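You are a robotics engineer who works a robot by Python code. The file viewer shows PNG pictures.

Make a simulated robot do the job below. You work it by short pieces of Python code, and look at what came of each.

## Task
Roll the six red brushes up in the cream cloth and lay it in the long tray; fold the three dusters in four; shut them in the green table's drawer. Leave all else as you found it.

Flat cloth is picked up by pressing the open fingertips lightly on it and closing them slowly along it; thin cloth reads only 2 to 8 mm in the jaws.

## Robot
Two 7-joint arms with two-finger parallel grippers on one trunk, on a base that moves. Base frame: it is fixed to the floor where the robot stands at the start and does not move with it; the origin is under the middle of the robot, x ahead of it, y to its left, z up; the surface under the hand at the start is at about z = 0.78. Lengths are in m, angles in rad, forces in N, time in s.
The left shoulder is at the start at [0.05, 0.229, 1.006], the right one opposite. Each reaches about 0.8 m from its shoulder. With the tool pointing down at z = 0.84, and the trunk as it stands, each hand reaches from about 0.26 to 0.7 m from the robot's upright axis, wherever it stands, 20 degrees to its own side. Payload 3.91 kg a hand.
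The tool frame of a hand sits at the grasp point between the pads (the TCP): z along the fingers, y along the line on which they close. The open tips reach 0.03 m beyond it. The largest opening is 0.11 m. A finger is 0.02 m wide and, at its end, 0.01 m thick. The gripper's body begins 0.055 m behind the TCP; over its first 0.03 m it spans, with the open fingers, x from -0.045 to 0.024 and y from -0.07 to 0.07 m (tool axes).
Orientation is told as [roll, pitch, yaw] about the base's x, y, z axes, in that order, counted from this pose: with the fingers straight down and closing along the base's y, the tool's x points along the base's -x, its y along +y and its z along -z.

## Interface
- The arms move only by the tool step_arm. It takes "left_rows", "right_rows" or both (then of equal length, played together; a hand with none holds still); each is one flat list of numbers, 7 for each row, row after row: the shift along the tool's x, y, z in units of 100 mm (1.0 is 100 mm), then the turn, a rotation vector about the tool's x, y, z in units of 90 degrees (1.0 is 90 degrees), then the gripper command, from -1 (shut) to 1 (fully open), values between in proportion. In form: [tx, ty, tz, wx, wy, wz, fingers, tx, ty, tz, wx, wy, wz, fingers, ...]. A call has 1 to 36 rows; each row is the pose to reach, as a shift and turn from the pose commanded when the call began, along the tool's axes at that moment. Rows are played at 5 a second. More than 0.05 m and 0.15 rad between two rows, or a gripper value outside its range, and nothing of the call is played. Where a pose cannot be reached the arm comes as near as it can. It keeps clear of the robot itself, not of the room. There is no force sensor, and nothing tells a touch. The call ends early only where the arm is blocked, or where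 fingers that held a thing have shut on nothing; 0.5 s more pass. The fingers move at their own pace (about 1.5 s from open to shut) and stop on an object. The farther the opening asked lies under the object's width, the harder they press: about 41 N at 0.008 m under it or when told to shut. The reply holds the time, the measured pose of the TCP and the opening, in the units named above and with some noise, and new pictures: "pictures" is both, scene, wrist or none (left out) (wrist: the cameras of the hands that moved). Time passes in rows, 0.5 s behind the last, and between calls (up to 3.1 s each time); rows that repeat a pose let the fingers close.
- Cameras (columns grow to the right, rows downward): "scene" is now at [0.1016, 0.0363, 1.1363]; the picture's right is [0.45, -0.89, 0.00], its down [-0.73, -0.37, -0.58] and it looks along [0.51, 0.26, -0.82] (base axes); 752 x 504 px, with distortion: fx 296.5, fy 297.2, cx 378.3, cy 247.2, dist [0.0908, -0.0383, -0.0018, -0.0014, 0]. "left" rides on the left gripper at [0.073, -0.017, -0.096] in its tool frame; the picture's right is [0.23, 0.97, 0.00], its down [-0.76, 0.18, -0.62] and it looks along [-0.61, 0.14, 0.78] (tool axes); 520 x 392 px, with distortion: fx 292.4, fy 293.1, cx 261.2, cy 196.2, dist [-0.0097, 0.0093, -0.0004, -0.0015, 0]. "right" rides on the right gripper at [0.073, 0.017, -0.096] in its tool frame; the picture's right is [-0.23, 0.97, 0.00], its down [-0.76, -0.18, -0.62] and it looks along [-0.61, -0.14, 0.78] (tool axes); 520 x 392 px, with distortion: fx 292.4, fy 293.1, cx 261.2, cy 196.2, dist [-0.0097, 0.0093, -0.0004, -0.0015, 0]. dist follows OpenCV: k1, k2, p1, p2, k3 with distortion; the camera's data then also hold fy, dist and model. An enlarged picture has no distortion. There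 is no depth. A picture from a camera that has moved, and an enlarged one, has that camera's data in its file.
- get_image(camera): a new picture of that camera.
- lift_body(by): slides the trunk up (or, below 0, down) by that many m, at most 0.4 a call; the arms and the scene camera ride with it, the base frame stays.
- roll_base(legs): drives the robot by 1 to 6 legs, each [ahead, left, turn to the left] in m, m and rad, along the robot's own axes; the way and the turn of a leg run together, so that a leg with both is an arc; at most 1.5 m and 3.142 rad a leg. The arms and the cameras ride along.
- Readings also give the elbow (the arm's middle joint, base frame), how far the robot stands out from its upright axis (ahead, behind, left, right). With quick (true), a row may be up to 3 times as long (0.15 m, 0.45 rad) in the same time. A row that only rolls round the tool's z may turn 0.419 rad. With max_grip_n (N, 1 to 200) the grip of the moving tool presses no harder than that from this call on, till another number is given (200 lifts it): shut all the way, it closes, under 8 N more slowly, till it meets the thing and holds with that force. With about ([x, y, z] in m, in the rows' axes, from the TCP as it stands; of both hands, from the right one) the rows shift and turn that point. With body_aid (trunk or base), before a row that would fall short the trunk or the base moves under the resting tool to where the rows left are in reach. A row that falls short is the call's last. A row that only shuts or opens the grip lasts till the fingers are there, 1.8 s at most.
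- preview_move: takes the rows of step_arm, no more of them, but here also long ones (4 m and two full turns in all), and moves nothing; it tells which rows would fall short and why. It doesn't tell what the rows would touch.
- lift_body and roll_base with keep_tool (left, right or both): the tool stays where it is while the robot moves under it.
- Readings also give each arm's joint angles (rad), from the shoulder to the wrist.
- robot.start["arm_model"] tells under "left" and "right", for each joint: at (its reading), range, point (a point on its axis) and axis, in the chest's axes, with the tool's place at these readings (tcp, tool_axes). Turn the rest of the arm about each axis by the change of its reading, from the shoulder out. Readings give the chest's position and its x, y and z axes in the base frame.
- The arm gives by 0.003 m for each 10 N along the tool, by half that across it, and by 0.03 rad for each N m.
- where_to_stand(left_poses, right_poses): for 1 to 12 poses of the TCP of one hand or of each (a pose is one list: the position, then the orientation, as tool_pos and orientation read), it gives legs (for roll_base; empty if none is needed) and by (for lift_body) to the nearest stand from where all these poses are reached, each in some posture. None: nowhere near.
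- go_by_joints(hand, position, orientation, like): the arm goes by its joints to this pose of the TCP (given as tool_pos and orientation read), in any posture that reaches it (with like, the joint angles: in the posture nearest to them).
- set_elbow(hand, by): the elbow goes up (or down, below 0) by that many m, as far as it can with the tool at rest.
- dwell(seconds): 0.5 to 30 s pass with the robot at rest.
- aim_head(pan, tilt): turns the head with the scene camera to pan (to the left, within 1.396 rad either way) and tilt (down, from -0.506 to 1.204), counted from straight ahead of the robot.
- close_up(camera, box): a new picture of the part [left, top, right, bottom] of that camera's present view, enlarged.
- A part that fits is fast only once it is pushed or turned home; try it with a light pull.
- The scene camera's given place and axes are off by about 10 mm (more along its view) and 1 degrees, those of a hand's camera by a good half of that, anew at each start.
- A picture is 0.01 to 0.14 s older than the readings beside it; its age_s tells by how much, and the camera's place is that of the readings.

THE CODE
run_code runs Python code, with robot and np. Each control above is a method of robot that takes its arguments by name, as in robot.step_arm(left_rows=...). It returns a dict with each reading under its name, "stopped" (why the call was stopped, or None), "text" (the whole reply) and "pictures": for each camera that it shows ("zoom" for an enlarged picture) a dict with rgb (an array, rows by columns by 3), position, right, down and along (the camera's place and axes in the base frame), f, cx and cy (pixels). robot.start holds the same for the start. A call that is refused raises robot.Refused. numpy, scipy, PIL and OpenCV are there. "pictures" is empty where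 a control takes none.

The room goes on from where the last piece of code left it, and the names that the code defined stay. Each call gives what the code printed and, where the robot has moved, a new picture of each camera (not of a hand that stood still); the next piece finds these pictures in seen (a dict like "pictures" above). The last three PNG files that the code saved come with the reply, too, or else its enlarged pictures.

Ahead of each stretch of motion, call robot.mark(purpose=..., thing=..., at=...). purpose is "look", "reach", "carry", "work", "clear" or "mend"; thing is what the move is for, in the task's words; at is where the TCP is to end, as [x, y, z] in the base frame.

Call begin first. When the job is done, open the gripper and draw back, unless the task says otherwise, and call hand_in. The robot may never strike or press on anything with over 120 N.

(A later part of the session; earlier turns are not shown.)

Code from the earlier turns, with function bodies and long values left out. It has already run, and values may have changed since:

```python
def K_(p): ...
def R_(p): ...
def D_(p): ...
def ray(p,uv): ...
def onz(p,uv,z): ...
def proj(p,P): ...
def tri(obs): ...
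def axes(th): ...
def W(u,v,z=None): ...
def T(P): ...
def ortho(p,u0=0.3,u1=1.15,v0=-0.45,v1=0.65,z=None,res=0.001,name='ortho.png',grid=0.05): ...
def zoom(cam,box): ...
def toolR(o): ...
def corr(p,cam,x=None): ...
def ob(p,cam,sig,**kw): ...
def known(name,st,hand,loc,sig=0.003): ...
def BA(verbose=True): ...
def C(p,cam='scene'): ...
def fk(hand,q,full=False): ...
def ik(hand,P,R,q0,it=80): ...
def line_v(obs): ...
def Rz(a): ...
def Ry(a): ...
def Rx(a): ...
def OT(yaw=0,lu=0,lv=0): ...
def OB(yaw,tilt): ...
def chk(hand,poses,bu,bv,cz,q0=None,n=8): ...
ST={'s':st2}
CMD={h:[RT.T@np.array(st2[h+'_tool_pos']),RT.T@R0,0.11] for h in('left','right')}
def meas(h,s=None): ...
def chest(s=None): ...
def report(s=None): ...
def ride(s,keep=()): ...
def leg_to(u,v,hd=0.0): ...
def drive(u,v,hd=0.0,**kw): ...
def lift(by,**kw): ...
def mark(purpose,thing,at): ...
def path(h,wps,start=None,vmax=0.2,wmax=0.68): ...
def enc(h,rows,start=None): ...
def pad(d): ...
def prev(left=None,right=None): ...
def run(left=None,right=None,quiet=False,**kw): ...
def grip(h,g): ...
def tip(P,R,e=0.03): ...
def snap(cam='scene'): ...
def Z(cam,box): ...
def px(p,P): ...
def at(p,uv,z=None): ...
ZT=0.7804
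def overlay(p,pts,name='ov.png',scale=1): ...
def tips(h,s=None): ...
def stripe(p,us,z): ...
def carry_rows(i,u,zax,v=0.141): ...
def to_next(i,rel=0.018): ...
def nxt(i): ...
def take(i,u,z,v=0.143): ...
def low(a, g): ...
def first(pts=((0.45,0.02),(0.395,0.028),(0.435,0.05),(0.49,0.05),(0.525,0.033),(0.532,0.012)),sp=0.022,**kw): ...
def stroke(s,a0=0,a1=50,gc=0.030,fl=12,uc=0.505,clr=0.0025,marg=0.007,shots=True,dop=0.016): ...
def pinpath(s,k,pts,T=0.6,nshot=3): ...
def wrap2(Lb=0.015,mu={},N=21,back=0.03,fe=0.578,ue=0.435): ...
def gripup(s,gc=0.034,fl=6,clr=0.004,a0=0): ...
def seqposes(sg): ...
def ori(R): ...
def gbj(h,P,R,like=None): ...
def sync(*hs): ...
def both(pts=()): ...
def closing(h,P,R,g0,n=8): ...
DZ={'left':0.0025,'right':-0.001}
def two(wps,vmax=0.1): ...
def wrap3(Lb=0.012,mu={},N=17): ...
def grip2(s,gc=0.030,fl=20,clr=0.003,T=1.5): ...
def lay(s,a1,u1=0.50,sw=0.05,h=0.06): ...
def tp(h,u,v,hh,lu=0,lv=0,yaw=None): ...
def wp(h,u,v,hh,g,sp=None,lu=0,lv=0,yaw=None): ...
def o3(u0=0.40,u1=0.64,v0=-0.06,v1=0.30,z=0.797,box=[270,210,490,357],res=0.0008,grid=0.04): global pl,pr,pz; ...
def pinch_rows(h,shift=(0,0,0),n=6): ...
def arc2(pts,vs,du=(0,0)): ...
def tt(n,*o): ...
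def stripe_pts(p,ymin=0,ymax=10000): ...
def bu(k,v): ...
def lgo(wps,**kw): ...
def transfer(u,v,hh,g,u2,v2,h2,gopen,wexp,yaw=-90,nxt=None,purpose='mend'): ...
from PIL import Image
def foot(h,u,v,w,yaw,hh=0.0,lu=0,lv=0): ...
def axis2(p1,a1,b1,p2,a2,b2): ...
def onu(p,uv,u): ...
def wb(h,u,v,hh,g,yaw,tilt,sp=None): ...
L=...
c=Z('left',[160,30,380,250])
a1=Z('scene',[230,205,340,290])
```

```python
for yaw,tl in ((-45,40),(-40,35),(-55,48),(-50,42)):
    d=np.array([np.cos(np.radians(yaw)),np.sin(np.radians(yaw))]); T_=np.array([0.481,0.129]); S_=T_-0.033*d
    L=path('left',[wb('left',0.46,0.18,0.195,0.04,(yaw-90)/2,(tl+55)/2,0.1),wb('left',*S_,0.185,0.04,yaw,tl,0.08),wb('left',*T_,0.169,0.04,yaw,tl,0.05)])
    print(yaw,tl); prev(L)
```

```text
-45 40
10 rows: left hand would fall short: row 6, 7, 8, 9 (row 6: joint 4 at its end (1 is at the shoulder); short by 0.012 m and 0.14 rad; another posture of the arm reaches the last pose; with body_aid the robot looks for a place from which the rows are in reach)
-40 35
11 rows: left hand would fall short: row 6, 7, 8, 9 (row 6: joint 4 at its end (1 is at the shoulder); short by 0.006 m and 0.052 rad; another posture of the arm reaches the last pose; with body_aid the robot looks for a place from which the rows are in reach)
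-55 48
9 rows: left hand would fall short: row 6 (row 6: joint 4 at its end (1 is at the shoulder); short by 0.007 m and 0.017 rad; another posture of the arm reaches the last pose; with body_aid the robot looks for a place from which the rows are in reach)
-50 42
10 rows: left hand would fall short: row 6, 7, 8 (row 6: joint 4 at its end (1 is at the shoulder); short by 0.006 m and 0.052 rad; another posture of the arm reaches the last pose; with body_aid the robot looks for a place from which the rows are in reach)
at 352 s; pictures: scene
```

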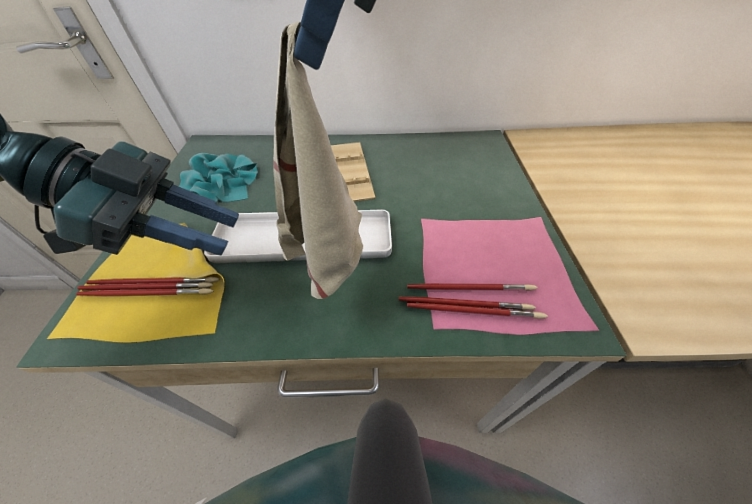

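```python
yaw,tl=-45,48
d=np.array([np.cos(np.radians(yaw)),np.sin(np.radians(yaw))]); T_=np.array([0.531,0.129]); S_=T_-0.04*d
L=path('left',[wb('left',0.495,0.18,0.195,0.04,-68,52,0.1),wb('left',*S_,0.19,0.04,yaw,tl,0.08)])
Rr=path('right',[wp('right',0.56,0.07,0.38,0,('t',1.2),lv=30,lu=20)])
L2=path('left',[wb('left',*T_,0.169,0.04,yaw,tl,0.05)],start=L[-1])
if prev(L+L2,Rr): run(L,Rr)
c=Z('left',[160,30,380,250]); a1=Z('scene',[240,175,350,260])
```

```text
11 rows: every row is in reach
left tcp [0.4867 0.1726 0.9937] tip [0.5025 0.1569 0.9736] err mm [-0.2 -0.4  0.7] deg [-0.1  0.   0.1] w 0.0388 q [ 1.8   1.29 -1.74  2.47  1.24 -0.79  0.56]
right tcp [0.5532 0.0554 1.1819] tip [0.5633 0.0695 1.1574] err mm [ 3.5 -0.5 -1.9] deg [-0.1  0.4  0. ] w 0.0024 q [ 1.92  0.35 -1.25  1.63  1.69 -1.42 -0.1 ]
chest [0.099  0.0191 1.1054] t 353.7
at 354 s; pictures: scene, right, left, 470_zoom.png, 471_zoom.png
```

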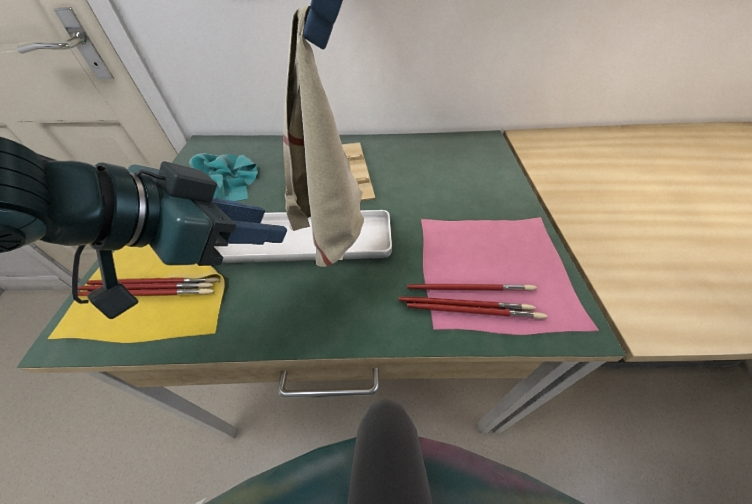

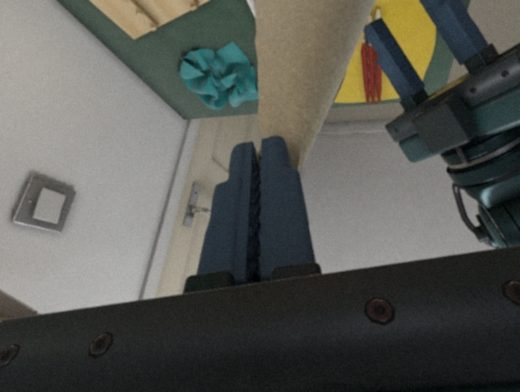

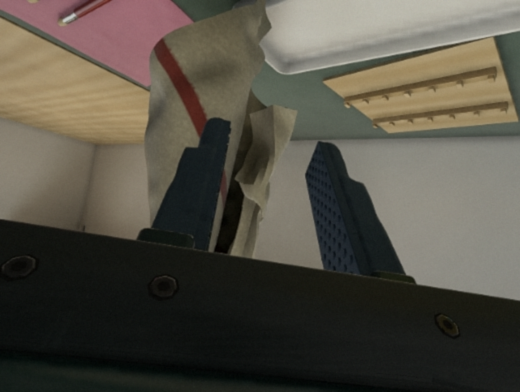

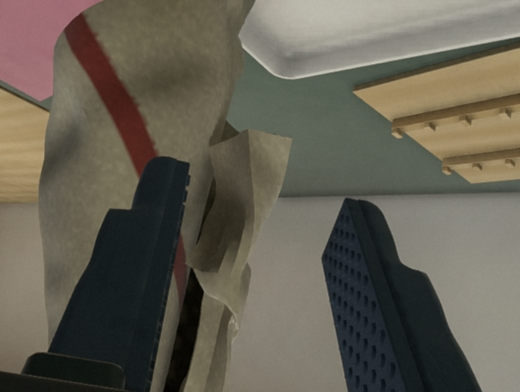

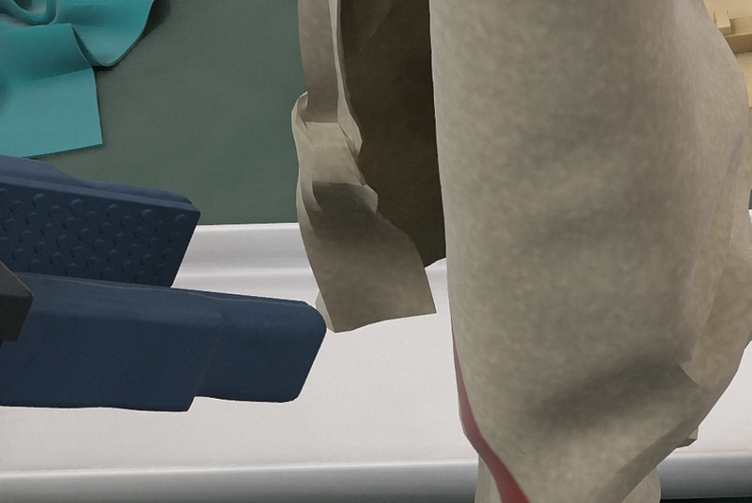

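```python
Pf=tt('fold',(c,(248,131)),(a1,(337,331)))
Pc=tt('corner',(c,(210,147)),(a1,(436,313)))
tt('tip near lower',(c,(190,163)),(a1,(297,400)))
tt('tip far upper',(c,(323,258)),(a1,(199,212)))
tt('tip far lower',(c,(346,198)),(a1,(172,287)))
tt('stripe end',(c,(75,22)),(seen['scene'],(329,264)))
print(meas('left')[0]+meas('left')[1][:,2]*0.03-[0,0,ZT])
```

```text
fold [0.5142 0.1427] h 0.1713 res 2.6
corner [0.5211 0.1213] h 0.1709 res 1.6
tip near lower [0.4861 0.1444] h 0.1868 res 3.0
tip far upper [0.5233 0.168 ] h 0.2042 res 0.3
tip far lower [0.5148 0.1764] h 0.1896 res 0.3
stripe end [0.4783 0.0881] h 0.1378 res 5.6
[0.5025 0.1569 0.1932]
at 354 s; pictures: none, as the robot has not moved
```

```python
run(path('left',[wb('left',0.526,0.131,0.170,0.04,yaw,tl,0.05)]),quiet=True)
run(grip('left',0.0),quiet=True); print('w',ST['s']['left_grip_width']); assert ST['s']['left_grip_width']>0.001
L=path('left',[wb('left',0.54,0.20,0.21,0,-60,42,('t',0.9)),wb('left',0.54,0.255,0.33,0,-75,30,('t',1.2))])
Rr=path('right',[wp('right',0.55,0.05,0.365,0,('t',0.9),lv=28,lu=18),wp('right',0.538,0.005,0.335,0,('t',1.2),lv=25,lu=12)])
print([round(np.linalg.norm((l[0]+l[1][:,2]*0.03)-(r[0]+r[1][:,2]*0.03)),3) for l,r in zip(L,Rr)],len(L),len(Rr))
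if prev(L,Rr):
    mark('mend','cream cloth',L[-1][0]); run(L,Rr)
a=Z('scene',[130,50,450,280])
```

```text
w 0.002
[np.float64(0.216), np.float64(0.215), np.float64(0.214), np.float64(0.213), np.float64(0.214), np.float64(0.215), np.float64(0.217), np.float64(0.221), np.float64(0.228), np.float64(0.238), np.float64(0.25)] 11 11
11 rows: every row is in reach
left tcp [0.536  0.2686 1.1393] tip [0.5398 0.2541 1.1133] err mm [-0.1 -0.9  0.4] deg [-0.1  0.2 -0.1] w 0.002 q [ 2.06  1.1  -1.56  1.71  2.18 -1.55 -0.58]
right tcp [ 0.5347 -0.0062  1.1397] tip [0.5408 0.0061 1.113 ] err mm [ 3.   1.2 -1.3] deg [-0.3  0.4  0. ] w 0.0024 q [ 1.85  0.52 -1.25  1.74  1.82 -1.5  -0.2 ]
chest [0.0992 0.019  1.1037] t 361.2
at 362 s; pictures: scene, right, left, 477_zoom.png
```

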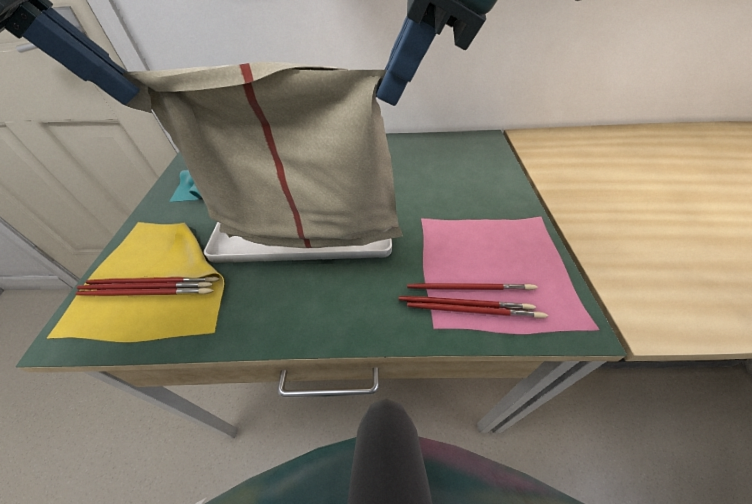

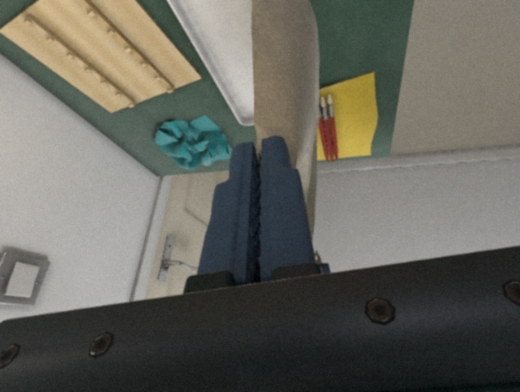

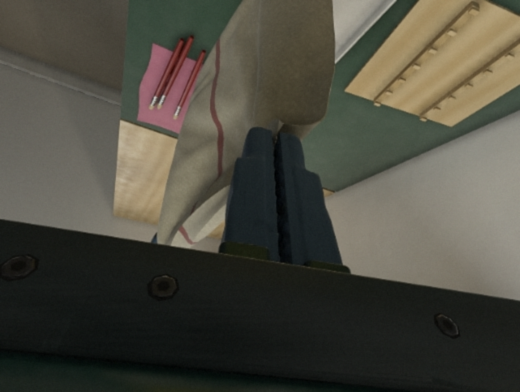

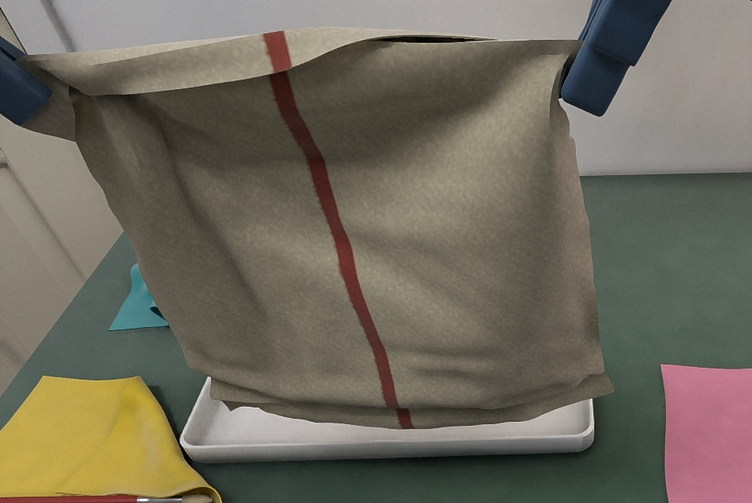

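```python
a1=Z('scene',[115,50,235,130]); a2=Z('scene',[200,200,320,260]); c=Z('left',[140,130,280,260])
```

```text
at 362 s; pictures: 479_zoom.png, 480_zoom.png, 481_zoom.png
```

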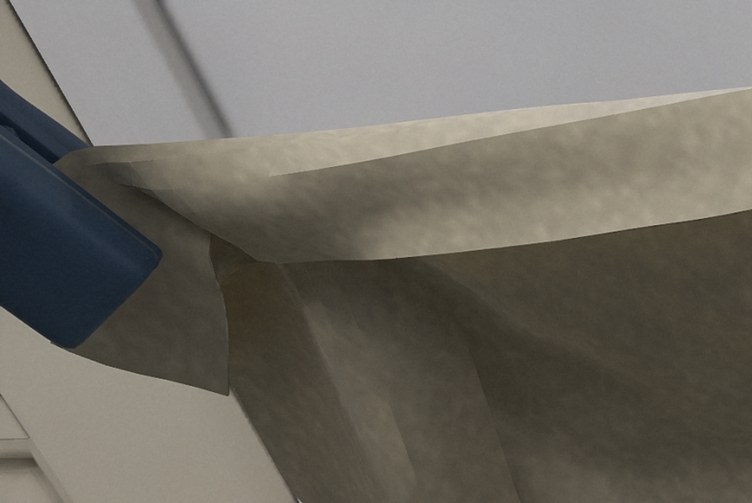

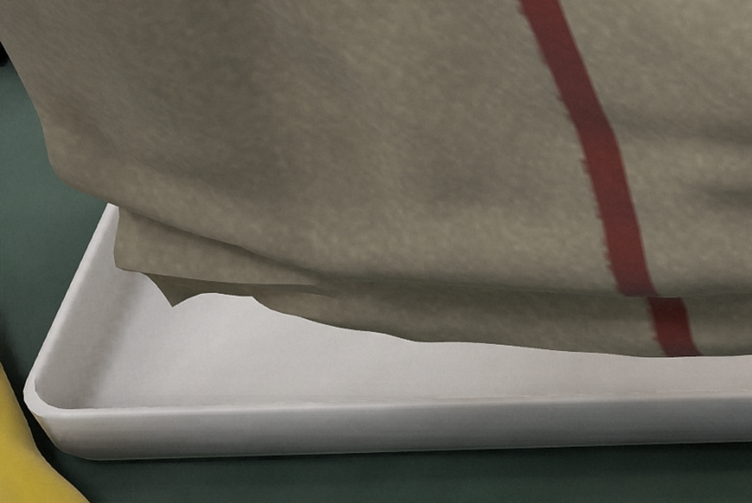

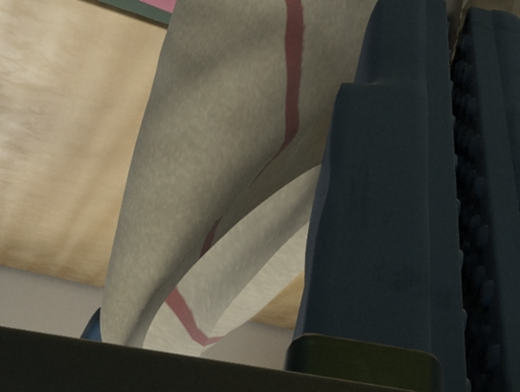

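```python
pts=[(0.63,0.315,20,0.16),(0.70,0.268,25,0.12),(0.645,0.232,25,0.10),(0.56,0.162,25,0.13),(0.49,0.085,25,0.13),(0.452,0.032,25,0.10),(0.445,0.012,25,0.05)]
def both(pts,vl,vr,lvs=(-20,20),g=0,dur=0.0):
    o={}; 
    for h,v,lv,du in (('left',vl,lvs[0],0.0),('right',vr,lvs[1],-0.002)):
        prevp=None; w=[]
        P0,R0_,_=CMD['left']; last=(P0+R0_[:,2]*0.03)[[0,2]]-[0,ZT+DZ['left']]
        for p in pts:
            t=max(np.linalg.norm(np.array(p[:2])-last)/p[3],0.3); last=np.array(p[:2])
            w.append(wp(h,p[0]+du,v,p[1],g if len(p)<5 else p[4],('t',t),lu=p[2],lv=lv))
        o[h]=path(h,w)
    return o['left'],o['right']
L,Rr=both(pts,0.259,0.010)
print(len(L),len(Rr))
if prev(L,Rr):
    mark('mend','cream cloth',L[-1][0]); run(L,Rr)
a=Z('scene',[190,190,450,360])
```

```text
24 24
24 rows: every row is in reach
left tcp [0.4314 0.2679 0.8205] tip [0.4439 0.2585 0.7949] err mm [-0.9 -0.4  0.1] deg [-0.2  0.3 -0.1] w 0.002 q [ 1.44  1.5  -2.    2.43  0.84 -0.73 -0.31]
right tcp [0.4313 0.0005 0.8166] tip [0.4439 0.0095 0.7909] err mm [ 1.  -0.2 -0.3] deg [-0.4  0.2 -0.2] w 0.0024 q [ 1.3   0.52 -1.84  2.31  0.59 -1.29  0.47]
chest [0.0992 0.019  1.1044] t 367.6
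at 368 s; pictures: scene, right, left, 484_zoom.png
```

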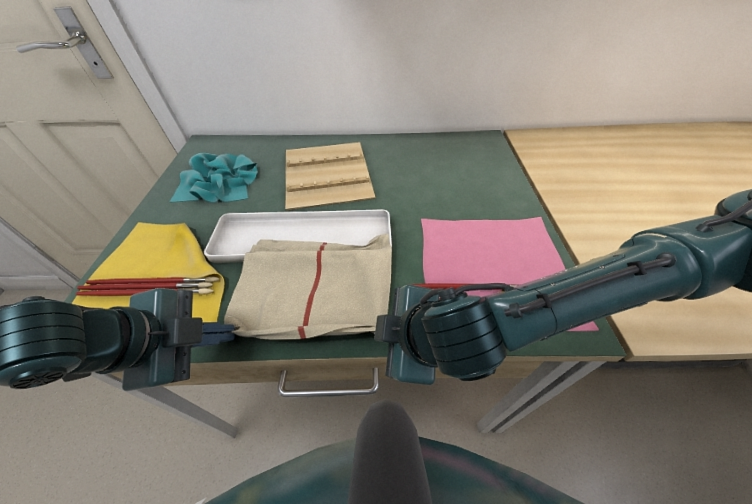

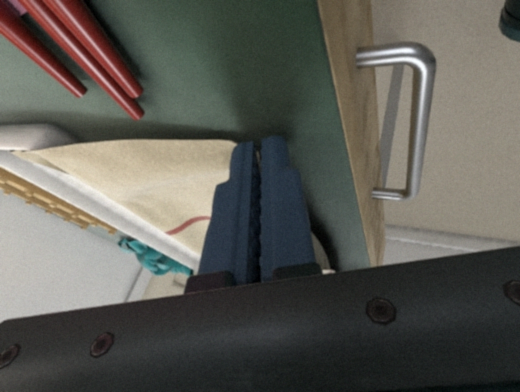

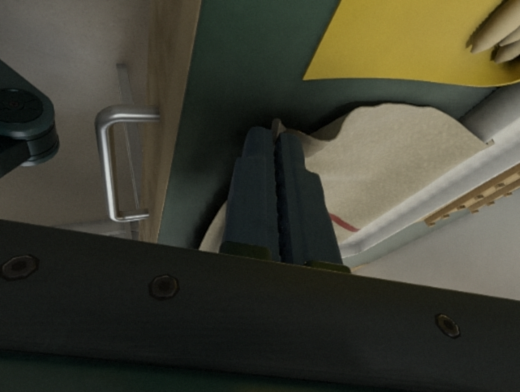

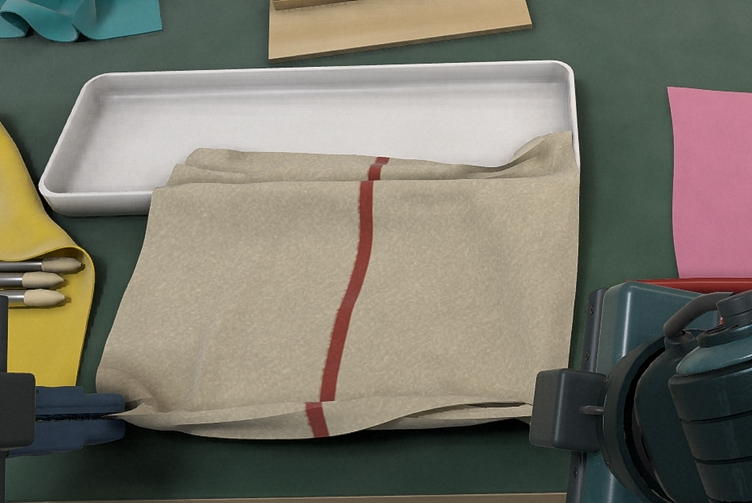

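```python
mark('clear','cream cloth',tp('left',0.44,0.30,0.07)[0])
L=path('left',[wp('left',0.436,0.259,0.015,0.022,('t',0.6),lu=25,lv=-20),wp('left',0.432,0.28,0.04,0.03,('t',0.5),lu=22,lv=-20),wp('left',0.47,0.32,0.085,0.04,('t',0.8),lu=10,lv=-8)])
Rr=path('right',[wp('right',0.434,0.010,0.015,0.022,('t',0.6),lu=25,lv=20),wp('right',0.430,-0.012,0.04,0.03,('t',0.5),lu=22,lv=20),wp('right',0.47,-0.12,0.085,0.06,('t',0.8),lu=10,lv=8)])
if prev(L,Rr): run(L,Rr,quiet=True)
mark('reach','red brushes',tp('left',0.543,0.45,0.0)[0])
drive(0.099,0.115)
L=path('left',[wp('left',0.541,0.45,0.045,0.055,('t',1.0))]); Rr=path('right',[wp('right',0.497,-0.135,0.05,0.08,('t',1.0))])
if prev(L,Rr): run(L,Rr)
a=Z('scene',[230,190,530,370])
```

```text
10 rows: every row is in reach
left tcp [0.4643 0.421  0.8975] tip [0.4694 0.4167 0.8683] err mm [-0.7 -0.1  0.1] deg [-0.3  0.1 -0.3] w 0.0394 q [ 1.69  1.44 -1.78  2.24  1.5  -1.26 -0.75]
right tcp [ 0.4658 -0.0275  0.8932] tip [ 0.4708 -0.0235  0.8639] err mm [ 0.9 -0.4 -0.6] deg [-0.2  0.4 -0. ] w 0.0595 q [ 1.61  0.89 -1.72  2.28  1.37 -1.3  -0.15]
chest [0.0993 0.1162 1.1056] t 371.7
5 rows: every row is in reach
left tcp [0.5403 0.4495 0.858 ] tip [0.5402 0.4494 0.828 ] err mm [-0.7 -0.5  0.1] deg [-0.1  0.2 -0.1] w 0.0547 q [ 1.61  1.13 -1.8   1.8   1.54 -1.38 -0.9 ]
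right tcp [ 0.4978 -0.1358  0.8593] tip [ 0.4975 -0.1359  0.8293] err mm [ 0.8 -0.8 -0.1] deg [-0.1  0.7 -0.1] w 0.0796 q [ 1.57  1.05 -1.76  2.03  1.5  -1.41 -0.58]
chest [0.0992 0.1166 1.1057] t 373.1
at 373 s; pictures: scene, right, left, 491_zoom.png
```

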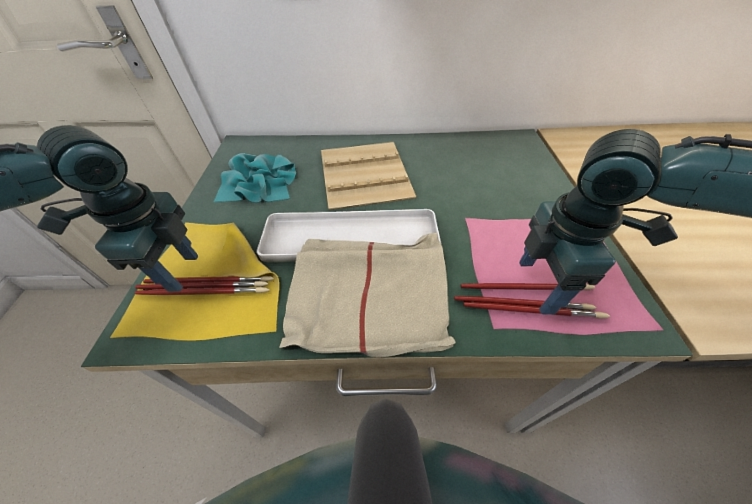

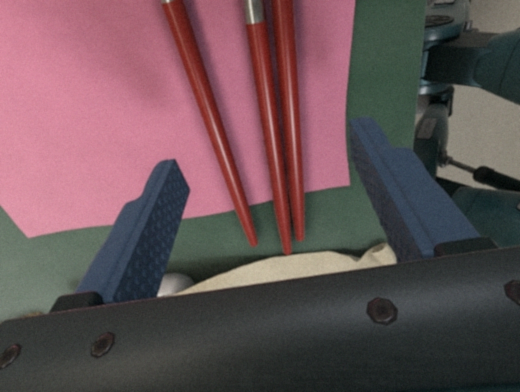

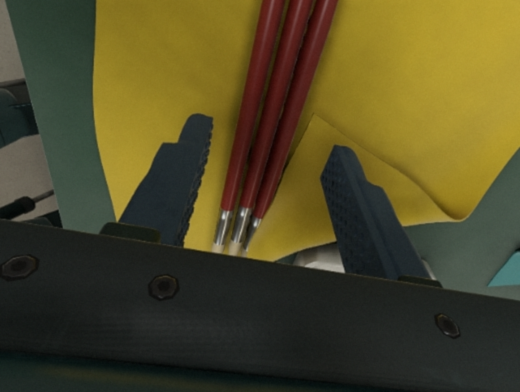

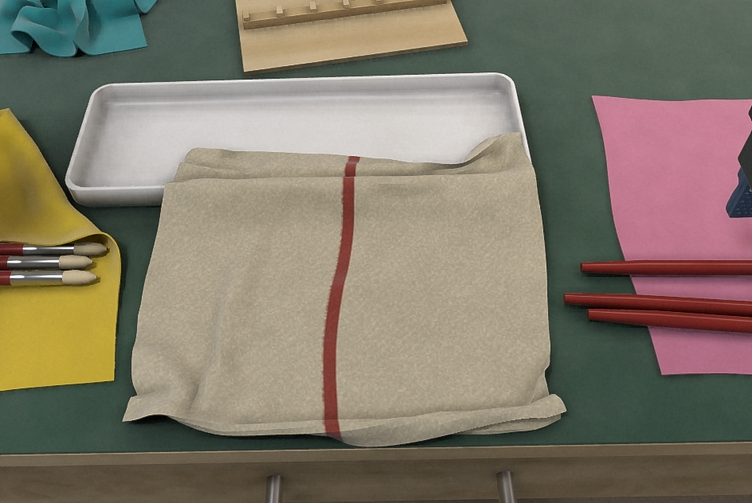

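```python
ortho(a,0.39,0.72,-0.07,0.35,z=ZT+0.004,res=0.0005,grid=0.02)
c=Z('left',[170,0,470,270]); b=seen['right']; l=seen['left']; s=seen['scene']
zb=ZT+0.007
print('yellow tip',at(l,(314,114),ZT+0.006))
for n,pts in dict(near=((272,10),(226,210)),mid=((298,10),(246,207)),far=((324,10),(259,216))).items(): print('L',n,[at(l,p,zb+0.0025)[:2] for p in pts])
print('L tips',at(l,(213,118),0.828),at(l,(335,145),0.828))
for n,pts in dict(far=((172,5),(253,243)),mid=((255,25),(287,253)),near=((284,5),(300,239))).items(): print('R',n,[at(b,p,zb-0.001)[:2] for p in pts])
print('R tips',at(b,(174,160),0.8293),at(b,(352,122),0.8293))
a1=Z('scene',[125,260,290,310]); a2=Z('scene',[445,270,620,330]); 
Image.fromarray(np.vstack([a1['rgb'][130:400],a2['rgb'][110:400]])).save('/tmp/br.png')
```

```text
yellow tip [0.5692 0.4608 0.7864]
L near [array([0.5316, 0.5064]), array([0.5296, 0.3765])]
L mid [array([0.5436, 0.5092]), array([0.5435, 0.3828])]
L far [array([0.5557, 0.512 ]), array([0.5548, 0.3763])]
L tips [0.514  0.4639 0.828 ] [0.5728 0.4637 0.828 ]
R far [array([ 0.5247, -0.2027]), array([ 0.5279, -0.0308])]
R mid [array([ 0.4877, -0.1853]), array([ 0.5024, -0.0113])]
R near [array([ 0.4719, -0.1903]), array([ 0.4887, -0.026 ])]
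R tips [ 0.5395 -0.1436  0.8293] [ 0.452  -0.1432  0.8293]
at 373 s; pictures: ortho.png, br.png
```

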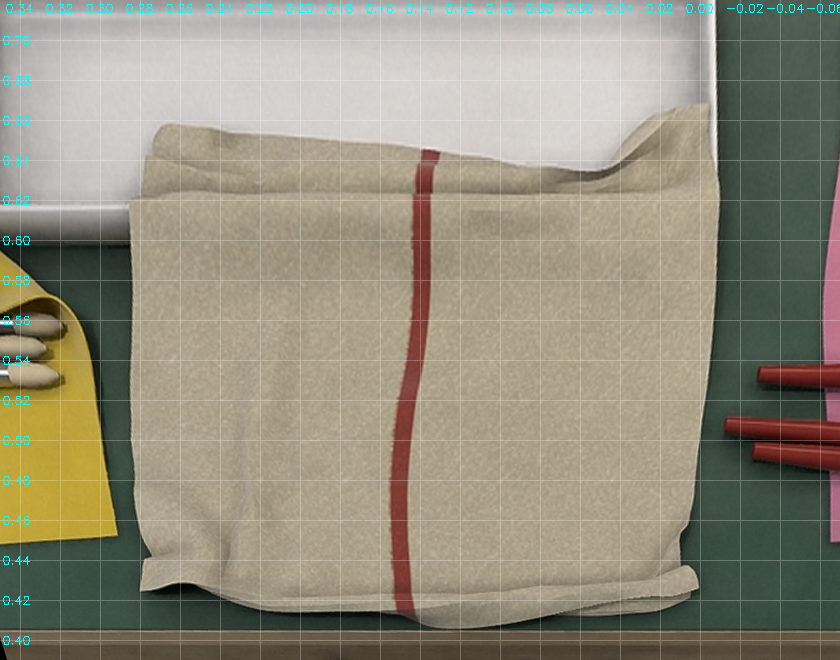

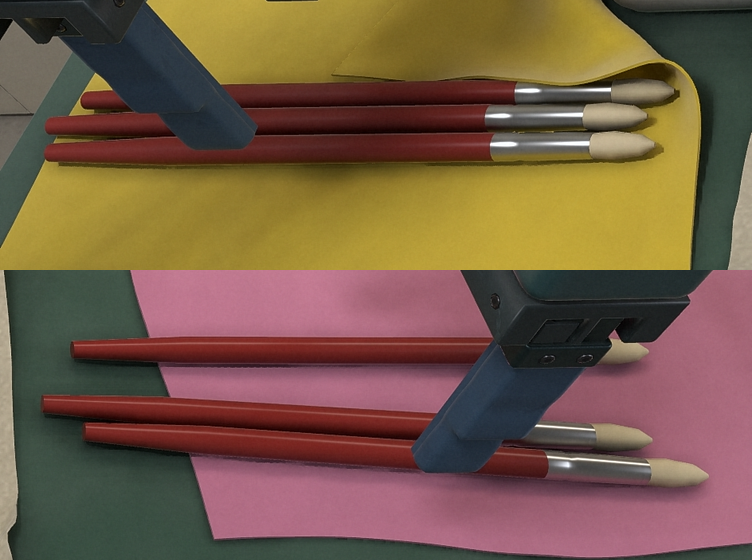

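```python
L=path('left',[wp('left',0.541,0.481,0.025,0.046,('t',0.7)),wp('left',0.541,0.483,0.0035,0.046,('t',0.7))])
Rr=path('right',[wp('right',0.502,-0.14,0.025,0.075,('t',0.7)),wp('right',0.502,-0.14,0.0035,0.075,('t',0.7))])
run(L,Rr,quiet=True,max_grip_n=30); print(meas('left')[0]-CMD['left'][0],meas('right')[0]-CMD['right'][0])
run(grip('left',0.0),grip('right',0.0),quiet=True,max_grip_n=15); print(ST['s']['left_grip_width'],ST['s']['right_grip_width'])
mark('carry','red brushes',tp('left',0.503,0.1865,0.004)[0])
L=path('left',[wp('left',0.535,0.483,0.018,0,0.05),wp('left',0.53,0.475,0.045,0,0.08)])
Rr=path('right',[wp('right',0.502,-0.14,0.018,0,0.05),wp('right',0.504,-0.135,0.045,0,0.08)])
run(L,Rr)
a=Z('scene',[100,220,650,360])
```

```text
[ 0.0003 -0.0008  0.0003] [ 0.0007 -0.0005 -0.0003]
0.0323 0.0323
left tcp [0.5298 0.4753 0.8578] tip [0.5297 0.4752 0.8278] err mm [-0.2  0.3 -0.1] deg [-0.1  0.2 -0.3] w 0.0323 q [ 1.63  1.2  -1.83  1.82  1.55 -1.38 -0.96]
right tcp [ 0.5043 -0.1353  0.8536] tip [ 0.5042 -0.1354  0.8236] err mm [ 0.3 -0.3 -0.8] deg [-0.2  0.3 -0.2] w 0.0323 q [ 1.57  1.03 -1.78  2.    1.48 -1.39 -0.59]
chest [0.0992 0.1166 1.1048] t 381.8
at 382 s; pictures: scene, right, left, 499_zoom.png
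```

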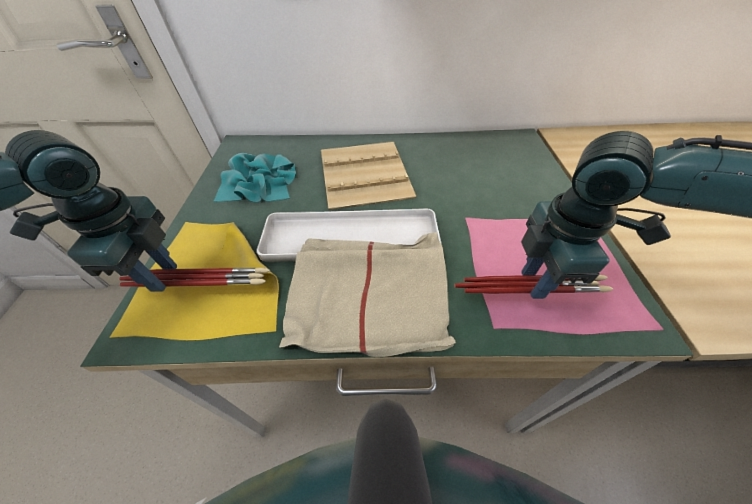

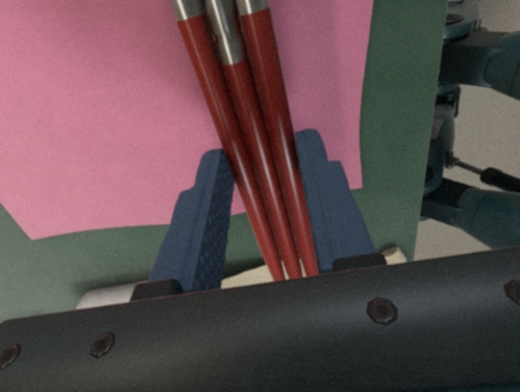

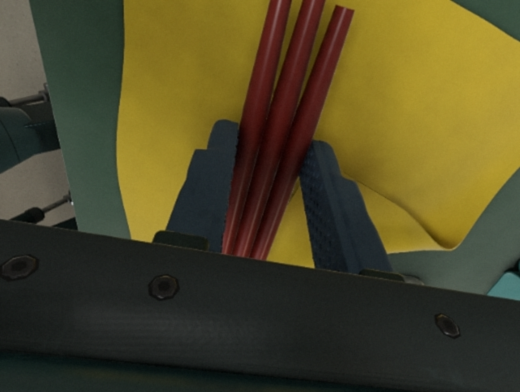

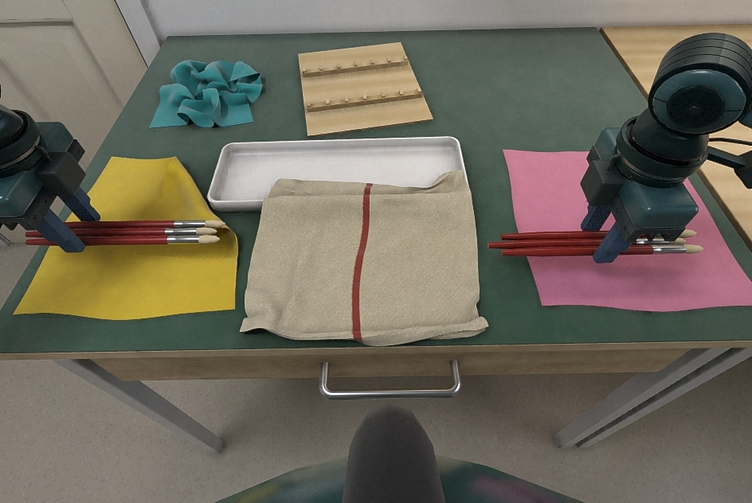

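```python
lgo([wp('left',0.515,0.33,0.06,0,0.2),wp('left',0.504,0.1875,0.03,0,0.18),wp('left',0.504,0.1875,0.0045,0,0.05)],quiet=True)
print(meas('left')[0]-CMD['left'][0],ST['s']['left_grip_width'])
run(grip('left',0.042),quiet=True,max_grip_n=15)
L=path('left',[wp('left',0.504,0.19,0.035,0.042,('t',0.6)),wp('left',0.48,0.33,0.07,0.036,('t',1.0),lv=-15),wp('left',0.47,0.36,0.07,0.036,('t',0.8),lv=-20)])
Rr=path('right',[wp('right',0.504,-0.135,0.045,0,('t',0.6)),wp('right',0.51,0.03,0.06,0,('t',1.0)),wp('right',0.513,0.137,0.04,0,('t',0.8))])
mark('carry','red brushes',tp('right',0.513,0.137,0.013)[0])
if prev(L,Rr): run(L,Rr)
a=Z('scene',[270,240,470,360])
```

```text
[-0.0015 -0.0002  0.0006] 0.0323
12 rows: every row is in reach
left tcp [0.4697 0.3703 0.8815] tip [0.4697 0.36   0.8533] err mm [-0.3  0.   0.4] deg [ 0.  -0.  -0.4] w 0.036 q [ 1.54  1.3  -1.7   2.11  1.74 -1.2  -0.82]
right tcp [0.5136 0.136  0.848 ] tip [0.5135 0.1358 0.818 ] err mm [ 0.6 -1.  -1.4] deg [-0.3  0.1 -0.2] w 0.0323 q [ 1.52  0.2  -1.72  1.63  1.51 -1.42 -0.13]
chest [0.0993 0.1165 1.1054] t 391.5
at 392 s; pictures: scene, right, left, 505_zoom.png
```

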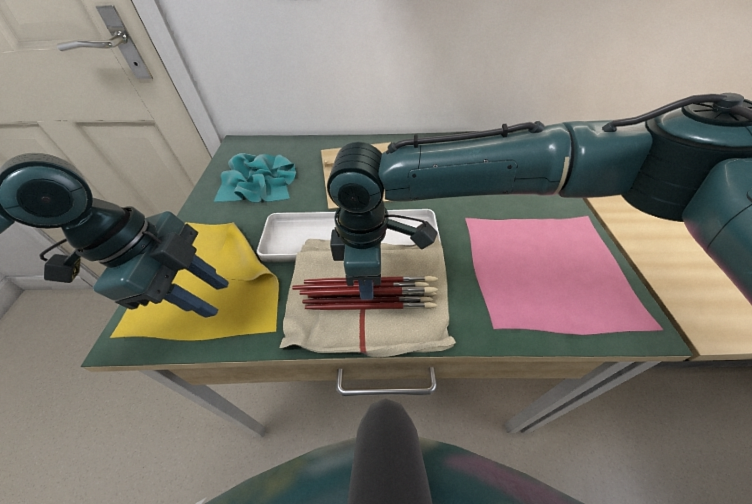

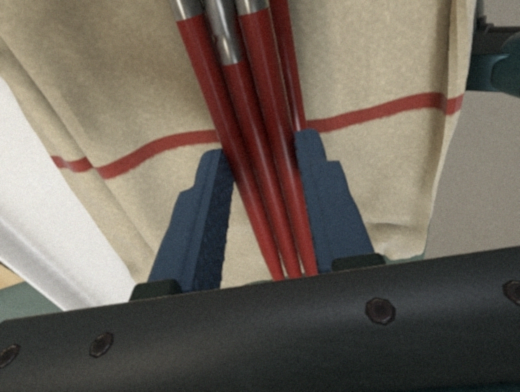

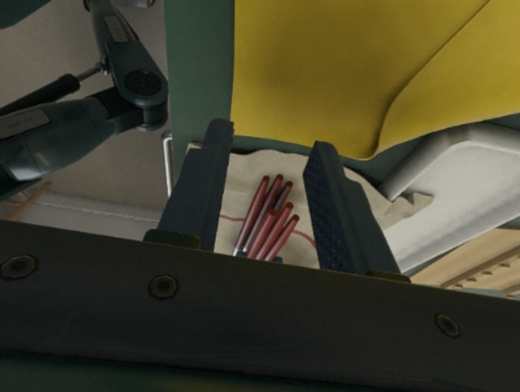

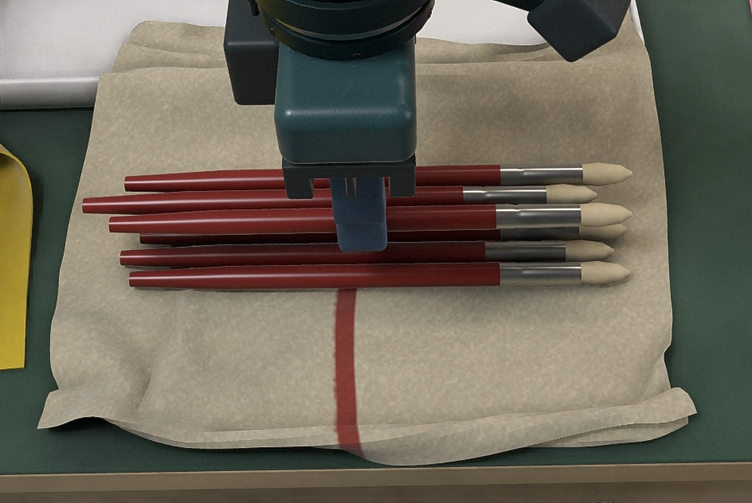

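```python
for n,(t,hd) in dict(near=((130,278),(630,272)),mid=((121,258),(614,251)),far=((140,236),(627,231))).items(): print('low',n,at(a,t,ZT+0.007)[:2],at(a,hd,ZT+0.007)[:2])
for n,(t,hd) in dict(near=((110,225),(633,214)),mid=((83,205),(598,194)),far=((125,183),(634,173))).items(): print('up',n,at(a,t,ZT+0.043)[:2],at(a,hd,ZT+0.043)[:2])
print('edges',at(a,(63,250),ZT+0.003),at(a,(671,250),ZT+0.003))
print('finger',at(a,(338,249),0.819),at(a,(387,249),0.819))
```

```text
low near [0.4936 0.2498] [0.4918 0.0196]
low mid [0.5043 0.2557] [0.503  0.0254]
low far [0.5161 0.2484] [0.5137 0.0179]
up near [0.4996 0.2523] [0.5    0.0219]
up mid [0.5103 0.2661] [0.5109 0.0359]
up far [0.5218 0.249 ] [0.5218 0.0183]
edges [0.5117 0.2852 0.7834] [ 0.5053 -0.0021  0.7834]
finger [0.4878 0.1517 0.819 ] [0.4873 0.1303 0.819 ]
at 392 s; pictures: none, as the robot has not moved
```

```python
run(None,path('right',[wp('right',0.511,0.137,0.0145,0,0.04)]),quiet=True); print(meas('right')[0]-CMD['right'][0],ST['s']['right_grip_width'])
run(None,path('right',[wp('right',0.513,0.137,0.0145,0.044,('t',0.2))]),quiet=True,max_grip_n=15)
mark('reach','cream cloth',tp('right',0.435,0.01,0.0)[0])
Rr=path('right',[wp('right',0.513,0.137,0.0145,0.044,('t',0.4)),wp('right',0.513,0.135,0.045,0.044,('t',0.6)),wp('right',0.46,0.03,0.065,0.036,('t',0.9)),wp('right',0.435,0.008,0.05,0.036,('t',0.6))])
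L=path('left',[wp('left',0.47,0.36,0.07,0.036,('t',1.0),lv=-20),wp('left',0.445,0.295,0.065,0.036,('t',0.9),lv=-6),wp('left',0.433,0.27,0.05,0.036,('t',0.6))])
if prev(L,Rr): run(L,Rr,max_grip_n=30)
a=Z('scene',[260,240,480,385])
```

```text
[ 0.0007 -0.0007 -0.0009] 0.0323
13 rows: every row is in reach
left tcp [0.4319 0.27   0.8634] tip [0.432  0.27   0.8334] err mm [-1.1  0.   0.5] deg [-0.1 -0.2 -0.4] w 0.036 q [ 1.59  0.83 -1.79  2.26  1.45 -1.4  -0.13]
right tcp [0.4357 0.0068 0.8595] tip [0.4355 0.0068 0.8295] err mm [ 0.7 -1.2  0.1] deg [-0.1  0.5 -0.2] w 0.0374 q [ 1.57  0.66 -1.77  2.18  1.46 -1.41 -0.04]
chest [0.0993 0.1164 1.1051] t 399.3
at 399 s; pictures: scene, right, left, 511_zoom.png
```

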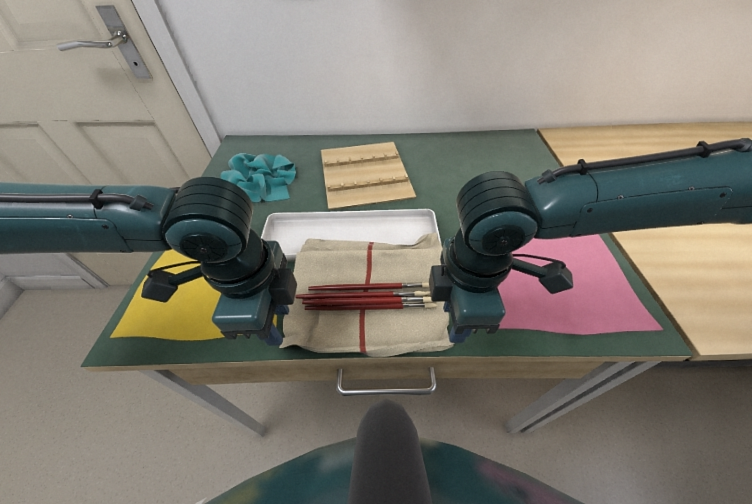

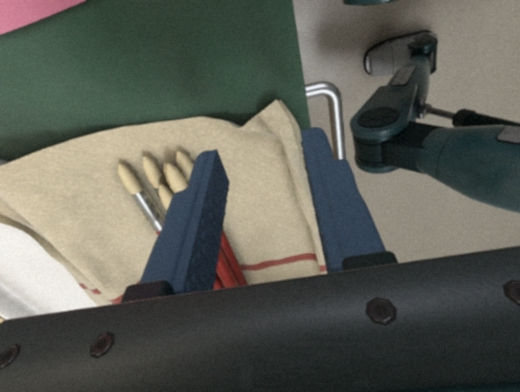

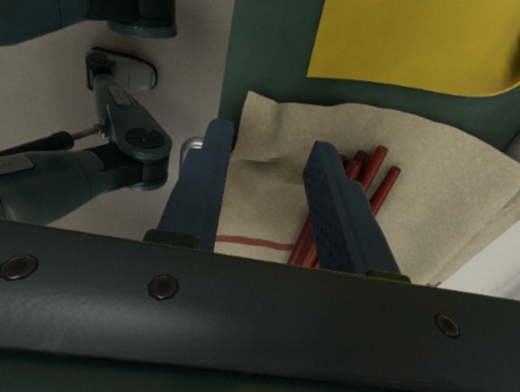

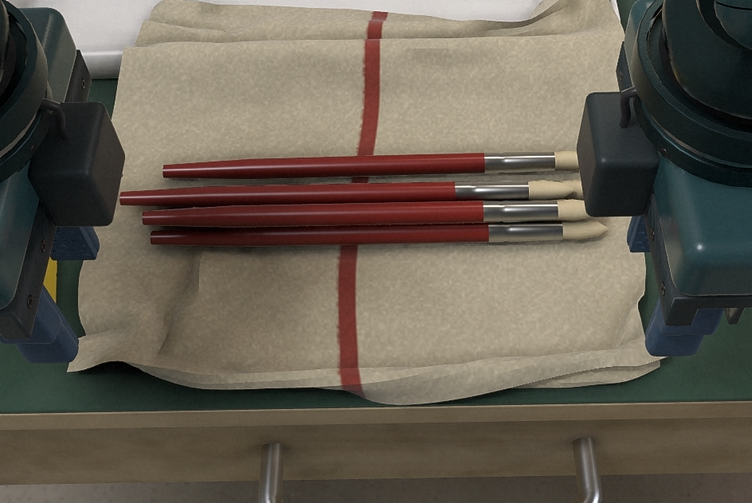

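```python
l=seen['left']; b=seen['right']
c=Z('left',[190,70,350,190]); b1=Z('right',[200,80,360,200])
for n,uv in dict(corner=(248,91),e1=(240,130),e2=(232,155),side=(275,101)).items(): print('L',n,[at(l,uv,ZT+0.0025+h)[:2] for h in (0.002,0.01)])
print('L tips',at(l,(235,123),0.8334),at(l,(316,142),0.8334))
for n,uv in dict(corner=(277,99),e1=(297,122),e2=(303,135),side=(242,125)).items(): print('R',n,[at(b,uv,ZT-0.001+h)[:2] for h in (0.002,0.01)])
print('R tips',at(b,(215,150),0.8295),at(b,(302,131),0.8295))
tt('NL',(l,(248,91)),(a,(68,372)))
print([at(a,p,ZT+h)[:2] for p,h in (((163,171),0.007),((570,160),0.007),((121,198),0.016),((143,217),0.016),((151,237),0.007))])
```

```text
L corner [array([0.4207, 0.2832]), array([0.4204, 0.2859])]
L e1 [array([0.4205, 0.2576]), array([0.4203, 0.2615])]
L e2 [array([0.4185, 0.2381]), array([0.4183, 0.243 ])]
L side [array([0.4378, 0.2809]), array([0.4367, 0.2838])]
L tips [0.4161 0.2842 0.8334] [0.4555 0.2832 0.8334]
R corner [array([ 0.4223, -0.0011]), array([ 0.4222, -0.0041])]
R e1 [array([0.4129, 0.0162]), array([0.4132, 0.0125])]
R e2 [array([0.4105, 0.0261]), array([0.4109, 0.0219])]
R side [array([0.4473, 0.0101]), array([0.446 , 0.0066])]
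R tips [ 0.4556 -0.0013  0.8295] [ 0.4129 -0.0014  0.8295]
NL [0.4228 0.2808] h 0.0011 res 2.3
[array([0.5314, 0.2494]), array([0.5333, 0.0334]), array([0.5096, 0.266 ]), array([0.4982, 0.253 ]), array([0.4919, 0.2499])]
at 399 s; pictures: 513_zoom.png, 514_zoom.png
```

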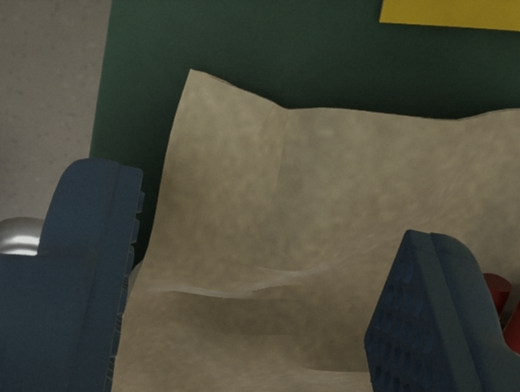

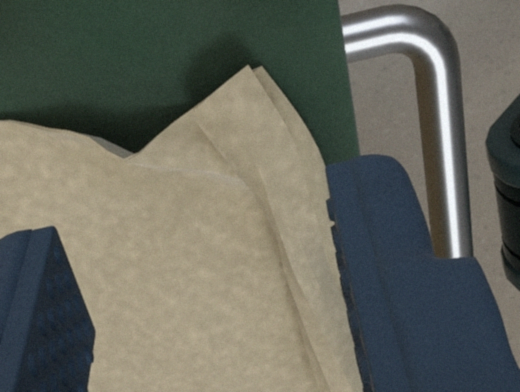

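```python
L=path('left',[wp('left',0.431,0.273,0.015,0.028,('t',0.8)),wp('left',0.431,0.273,-0.002,0.028,('t',0.6))])
Rr=path('right',[wp('right',0.4285,0.010,0.018,0.034,('t',0.8)),wp('right',0.4285,0.010,-0.002,0.034,('t',0.6))])
run(L,Rr,quiet=True); print(meas('left')[0]-CMD['left'][0],meas('right')[0]-CMD['right'][0])
run(pinch_rows('left',(0.012,0,0),5),pinch_rows('right',(0.014,0,0),5),quiet=True); print(ST['s']['left_grip_width'],ST['s']['right_grip_width'])
mark('work','cream cloth',tp('left',0.55,0.273,0.005)[0])
L=path('left',[wp('left',0.448,0.273,0.015,0,('t',0.5)),wp('left',0.468,0.273,0.034,0,('t',0.6))])
Rr=path('right',[wp('right',0.447,0.010,0.015,0,('t',0.5)),wp('right',0.466,0.008,0.034,0,('t',0.6))])
run(L,Rr)
a=Z('scene',[260,240,480,385])
```

```text
[-0.0007  0.0003  0.0017] [ 0.0005 -0.0017  0.0027]
0.002 0.002
left tcp [0.4667 0.2729 0.848 ] tip [0.4665 0.2729 0.818 ] err mm [-1.3 -0.1  1.1] deg [ 0.1  0.3 -0.4] w 0.002 q [ 1.57  0.8  -1.81  2.12  1.45 -1.37 -0.24]
right tcp [0.4664 0.0067 0.8432] tip [0.4661 0.0065 0.8132] err mm [ 0.4 -1.3 -0.2] deg [-0.2  0.5 -0.1] w 0.002 q [ 1.54  0.64 -1.79  2.06  1.45 -1.38 -0.13]
chest [0.0992 0.1166 1.1064] t 404.6
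at 405 s; pictures: scene, right, left, 518_zoom.png
```

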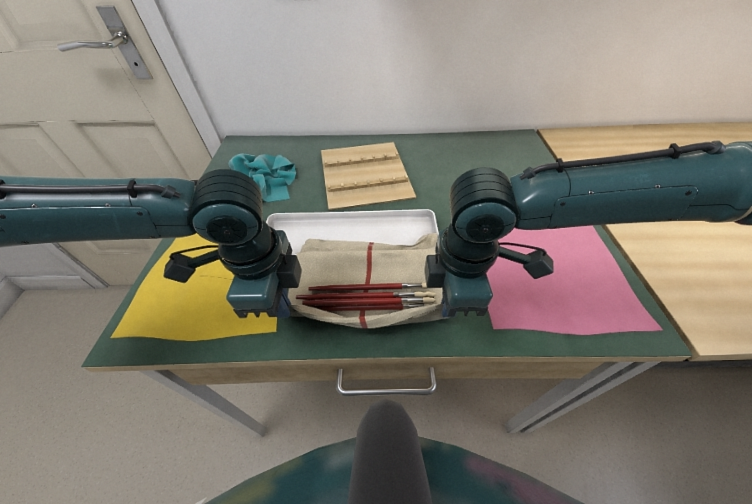

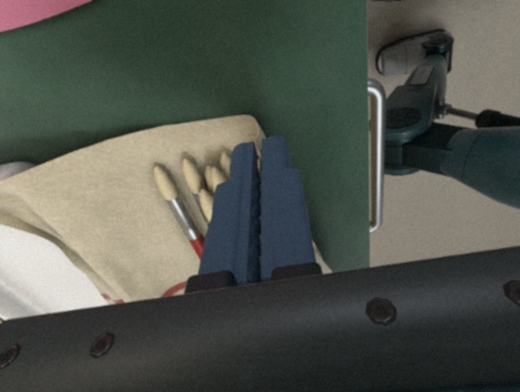

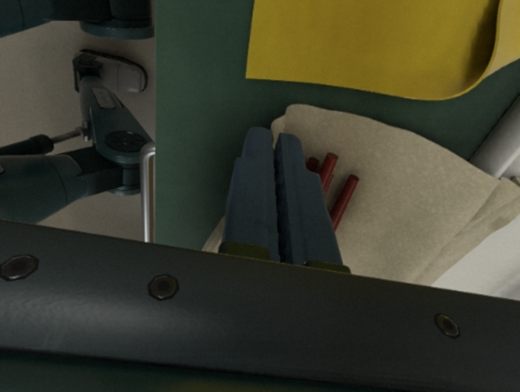

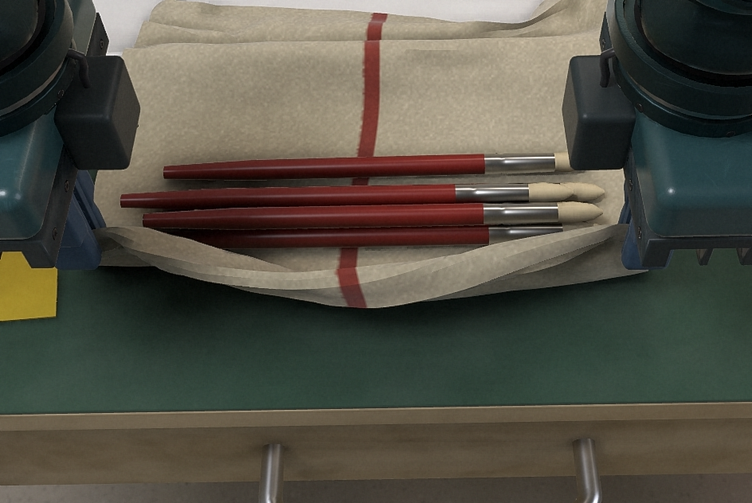

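```python
def pair(pts,dl=-0.003,dr=0.0,lvs=(0,0)):
    # pts: (u,h,lean,vl,vr,t[,g])
    L=path('left',[wp('left',p[0]+dl,p[3],p[1],p[6] if len(p)>6 else 0,('t',p[5]),lu=p[2],lv=lvs[0]) for p in pts])
    R=path('right',[wp('right',p[0]+dr,p[4],p[1],p[6] if len(p)>6 else 0,('t',p[5]),lu=p[2],lv=lvs[1]) for p in pts])
    return L,R
L,Rr=pair([(0.485,0.042,0,0.277,0.005,0.6),(0.512,0.043,-3,0.277,0.005,0.6),(0.537,0.034,-6,0.277,0.005,0.6)])
run(L,Rr)
a=Z('scene',[270,220,470,350])
```

```text
left tcp [0.5357 0.2773 0.8473] tip [0.5327 0.2771 0.8175] err mm [-1.4  0.3  0.6] deg [-0.4 -0.1 -0.3] w 0.002 q [ 1.54  0.7  -1.76  1.77  1.6  -1.42 -0.51]
right tcp [0.5409 0.0039 0.8421] tip [0.5376 0.0038 0.8123] err mm [ 0.7 -1.1 -1.1] deg [-0.2  0.3  0.1] w 0.002 q [ 1.52  0.55 -1.74  1.69  1.6  -1.43 -0.44]
chest [0.0992 0.1166 1.1064] t 406.8
at 407 s; pictures: scene, right, left, 521_zoom.png
```

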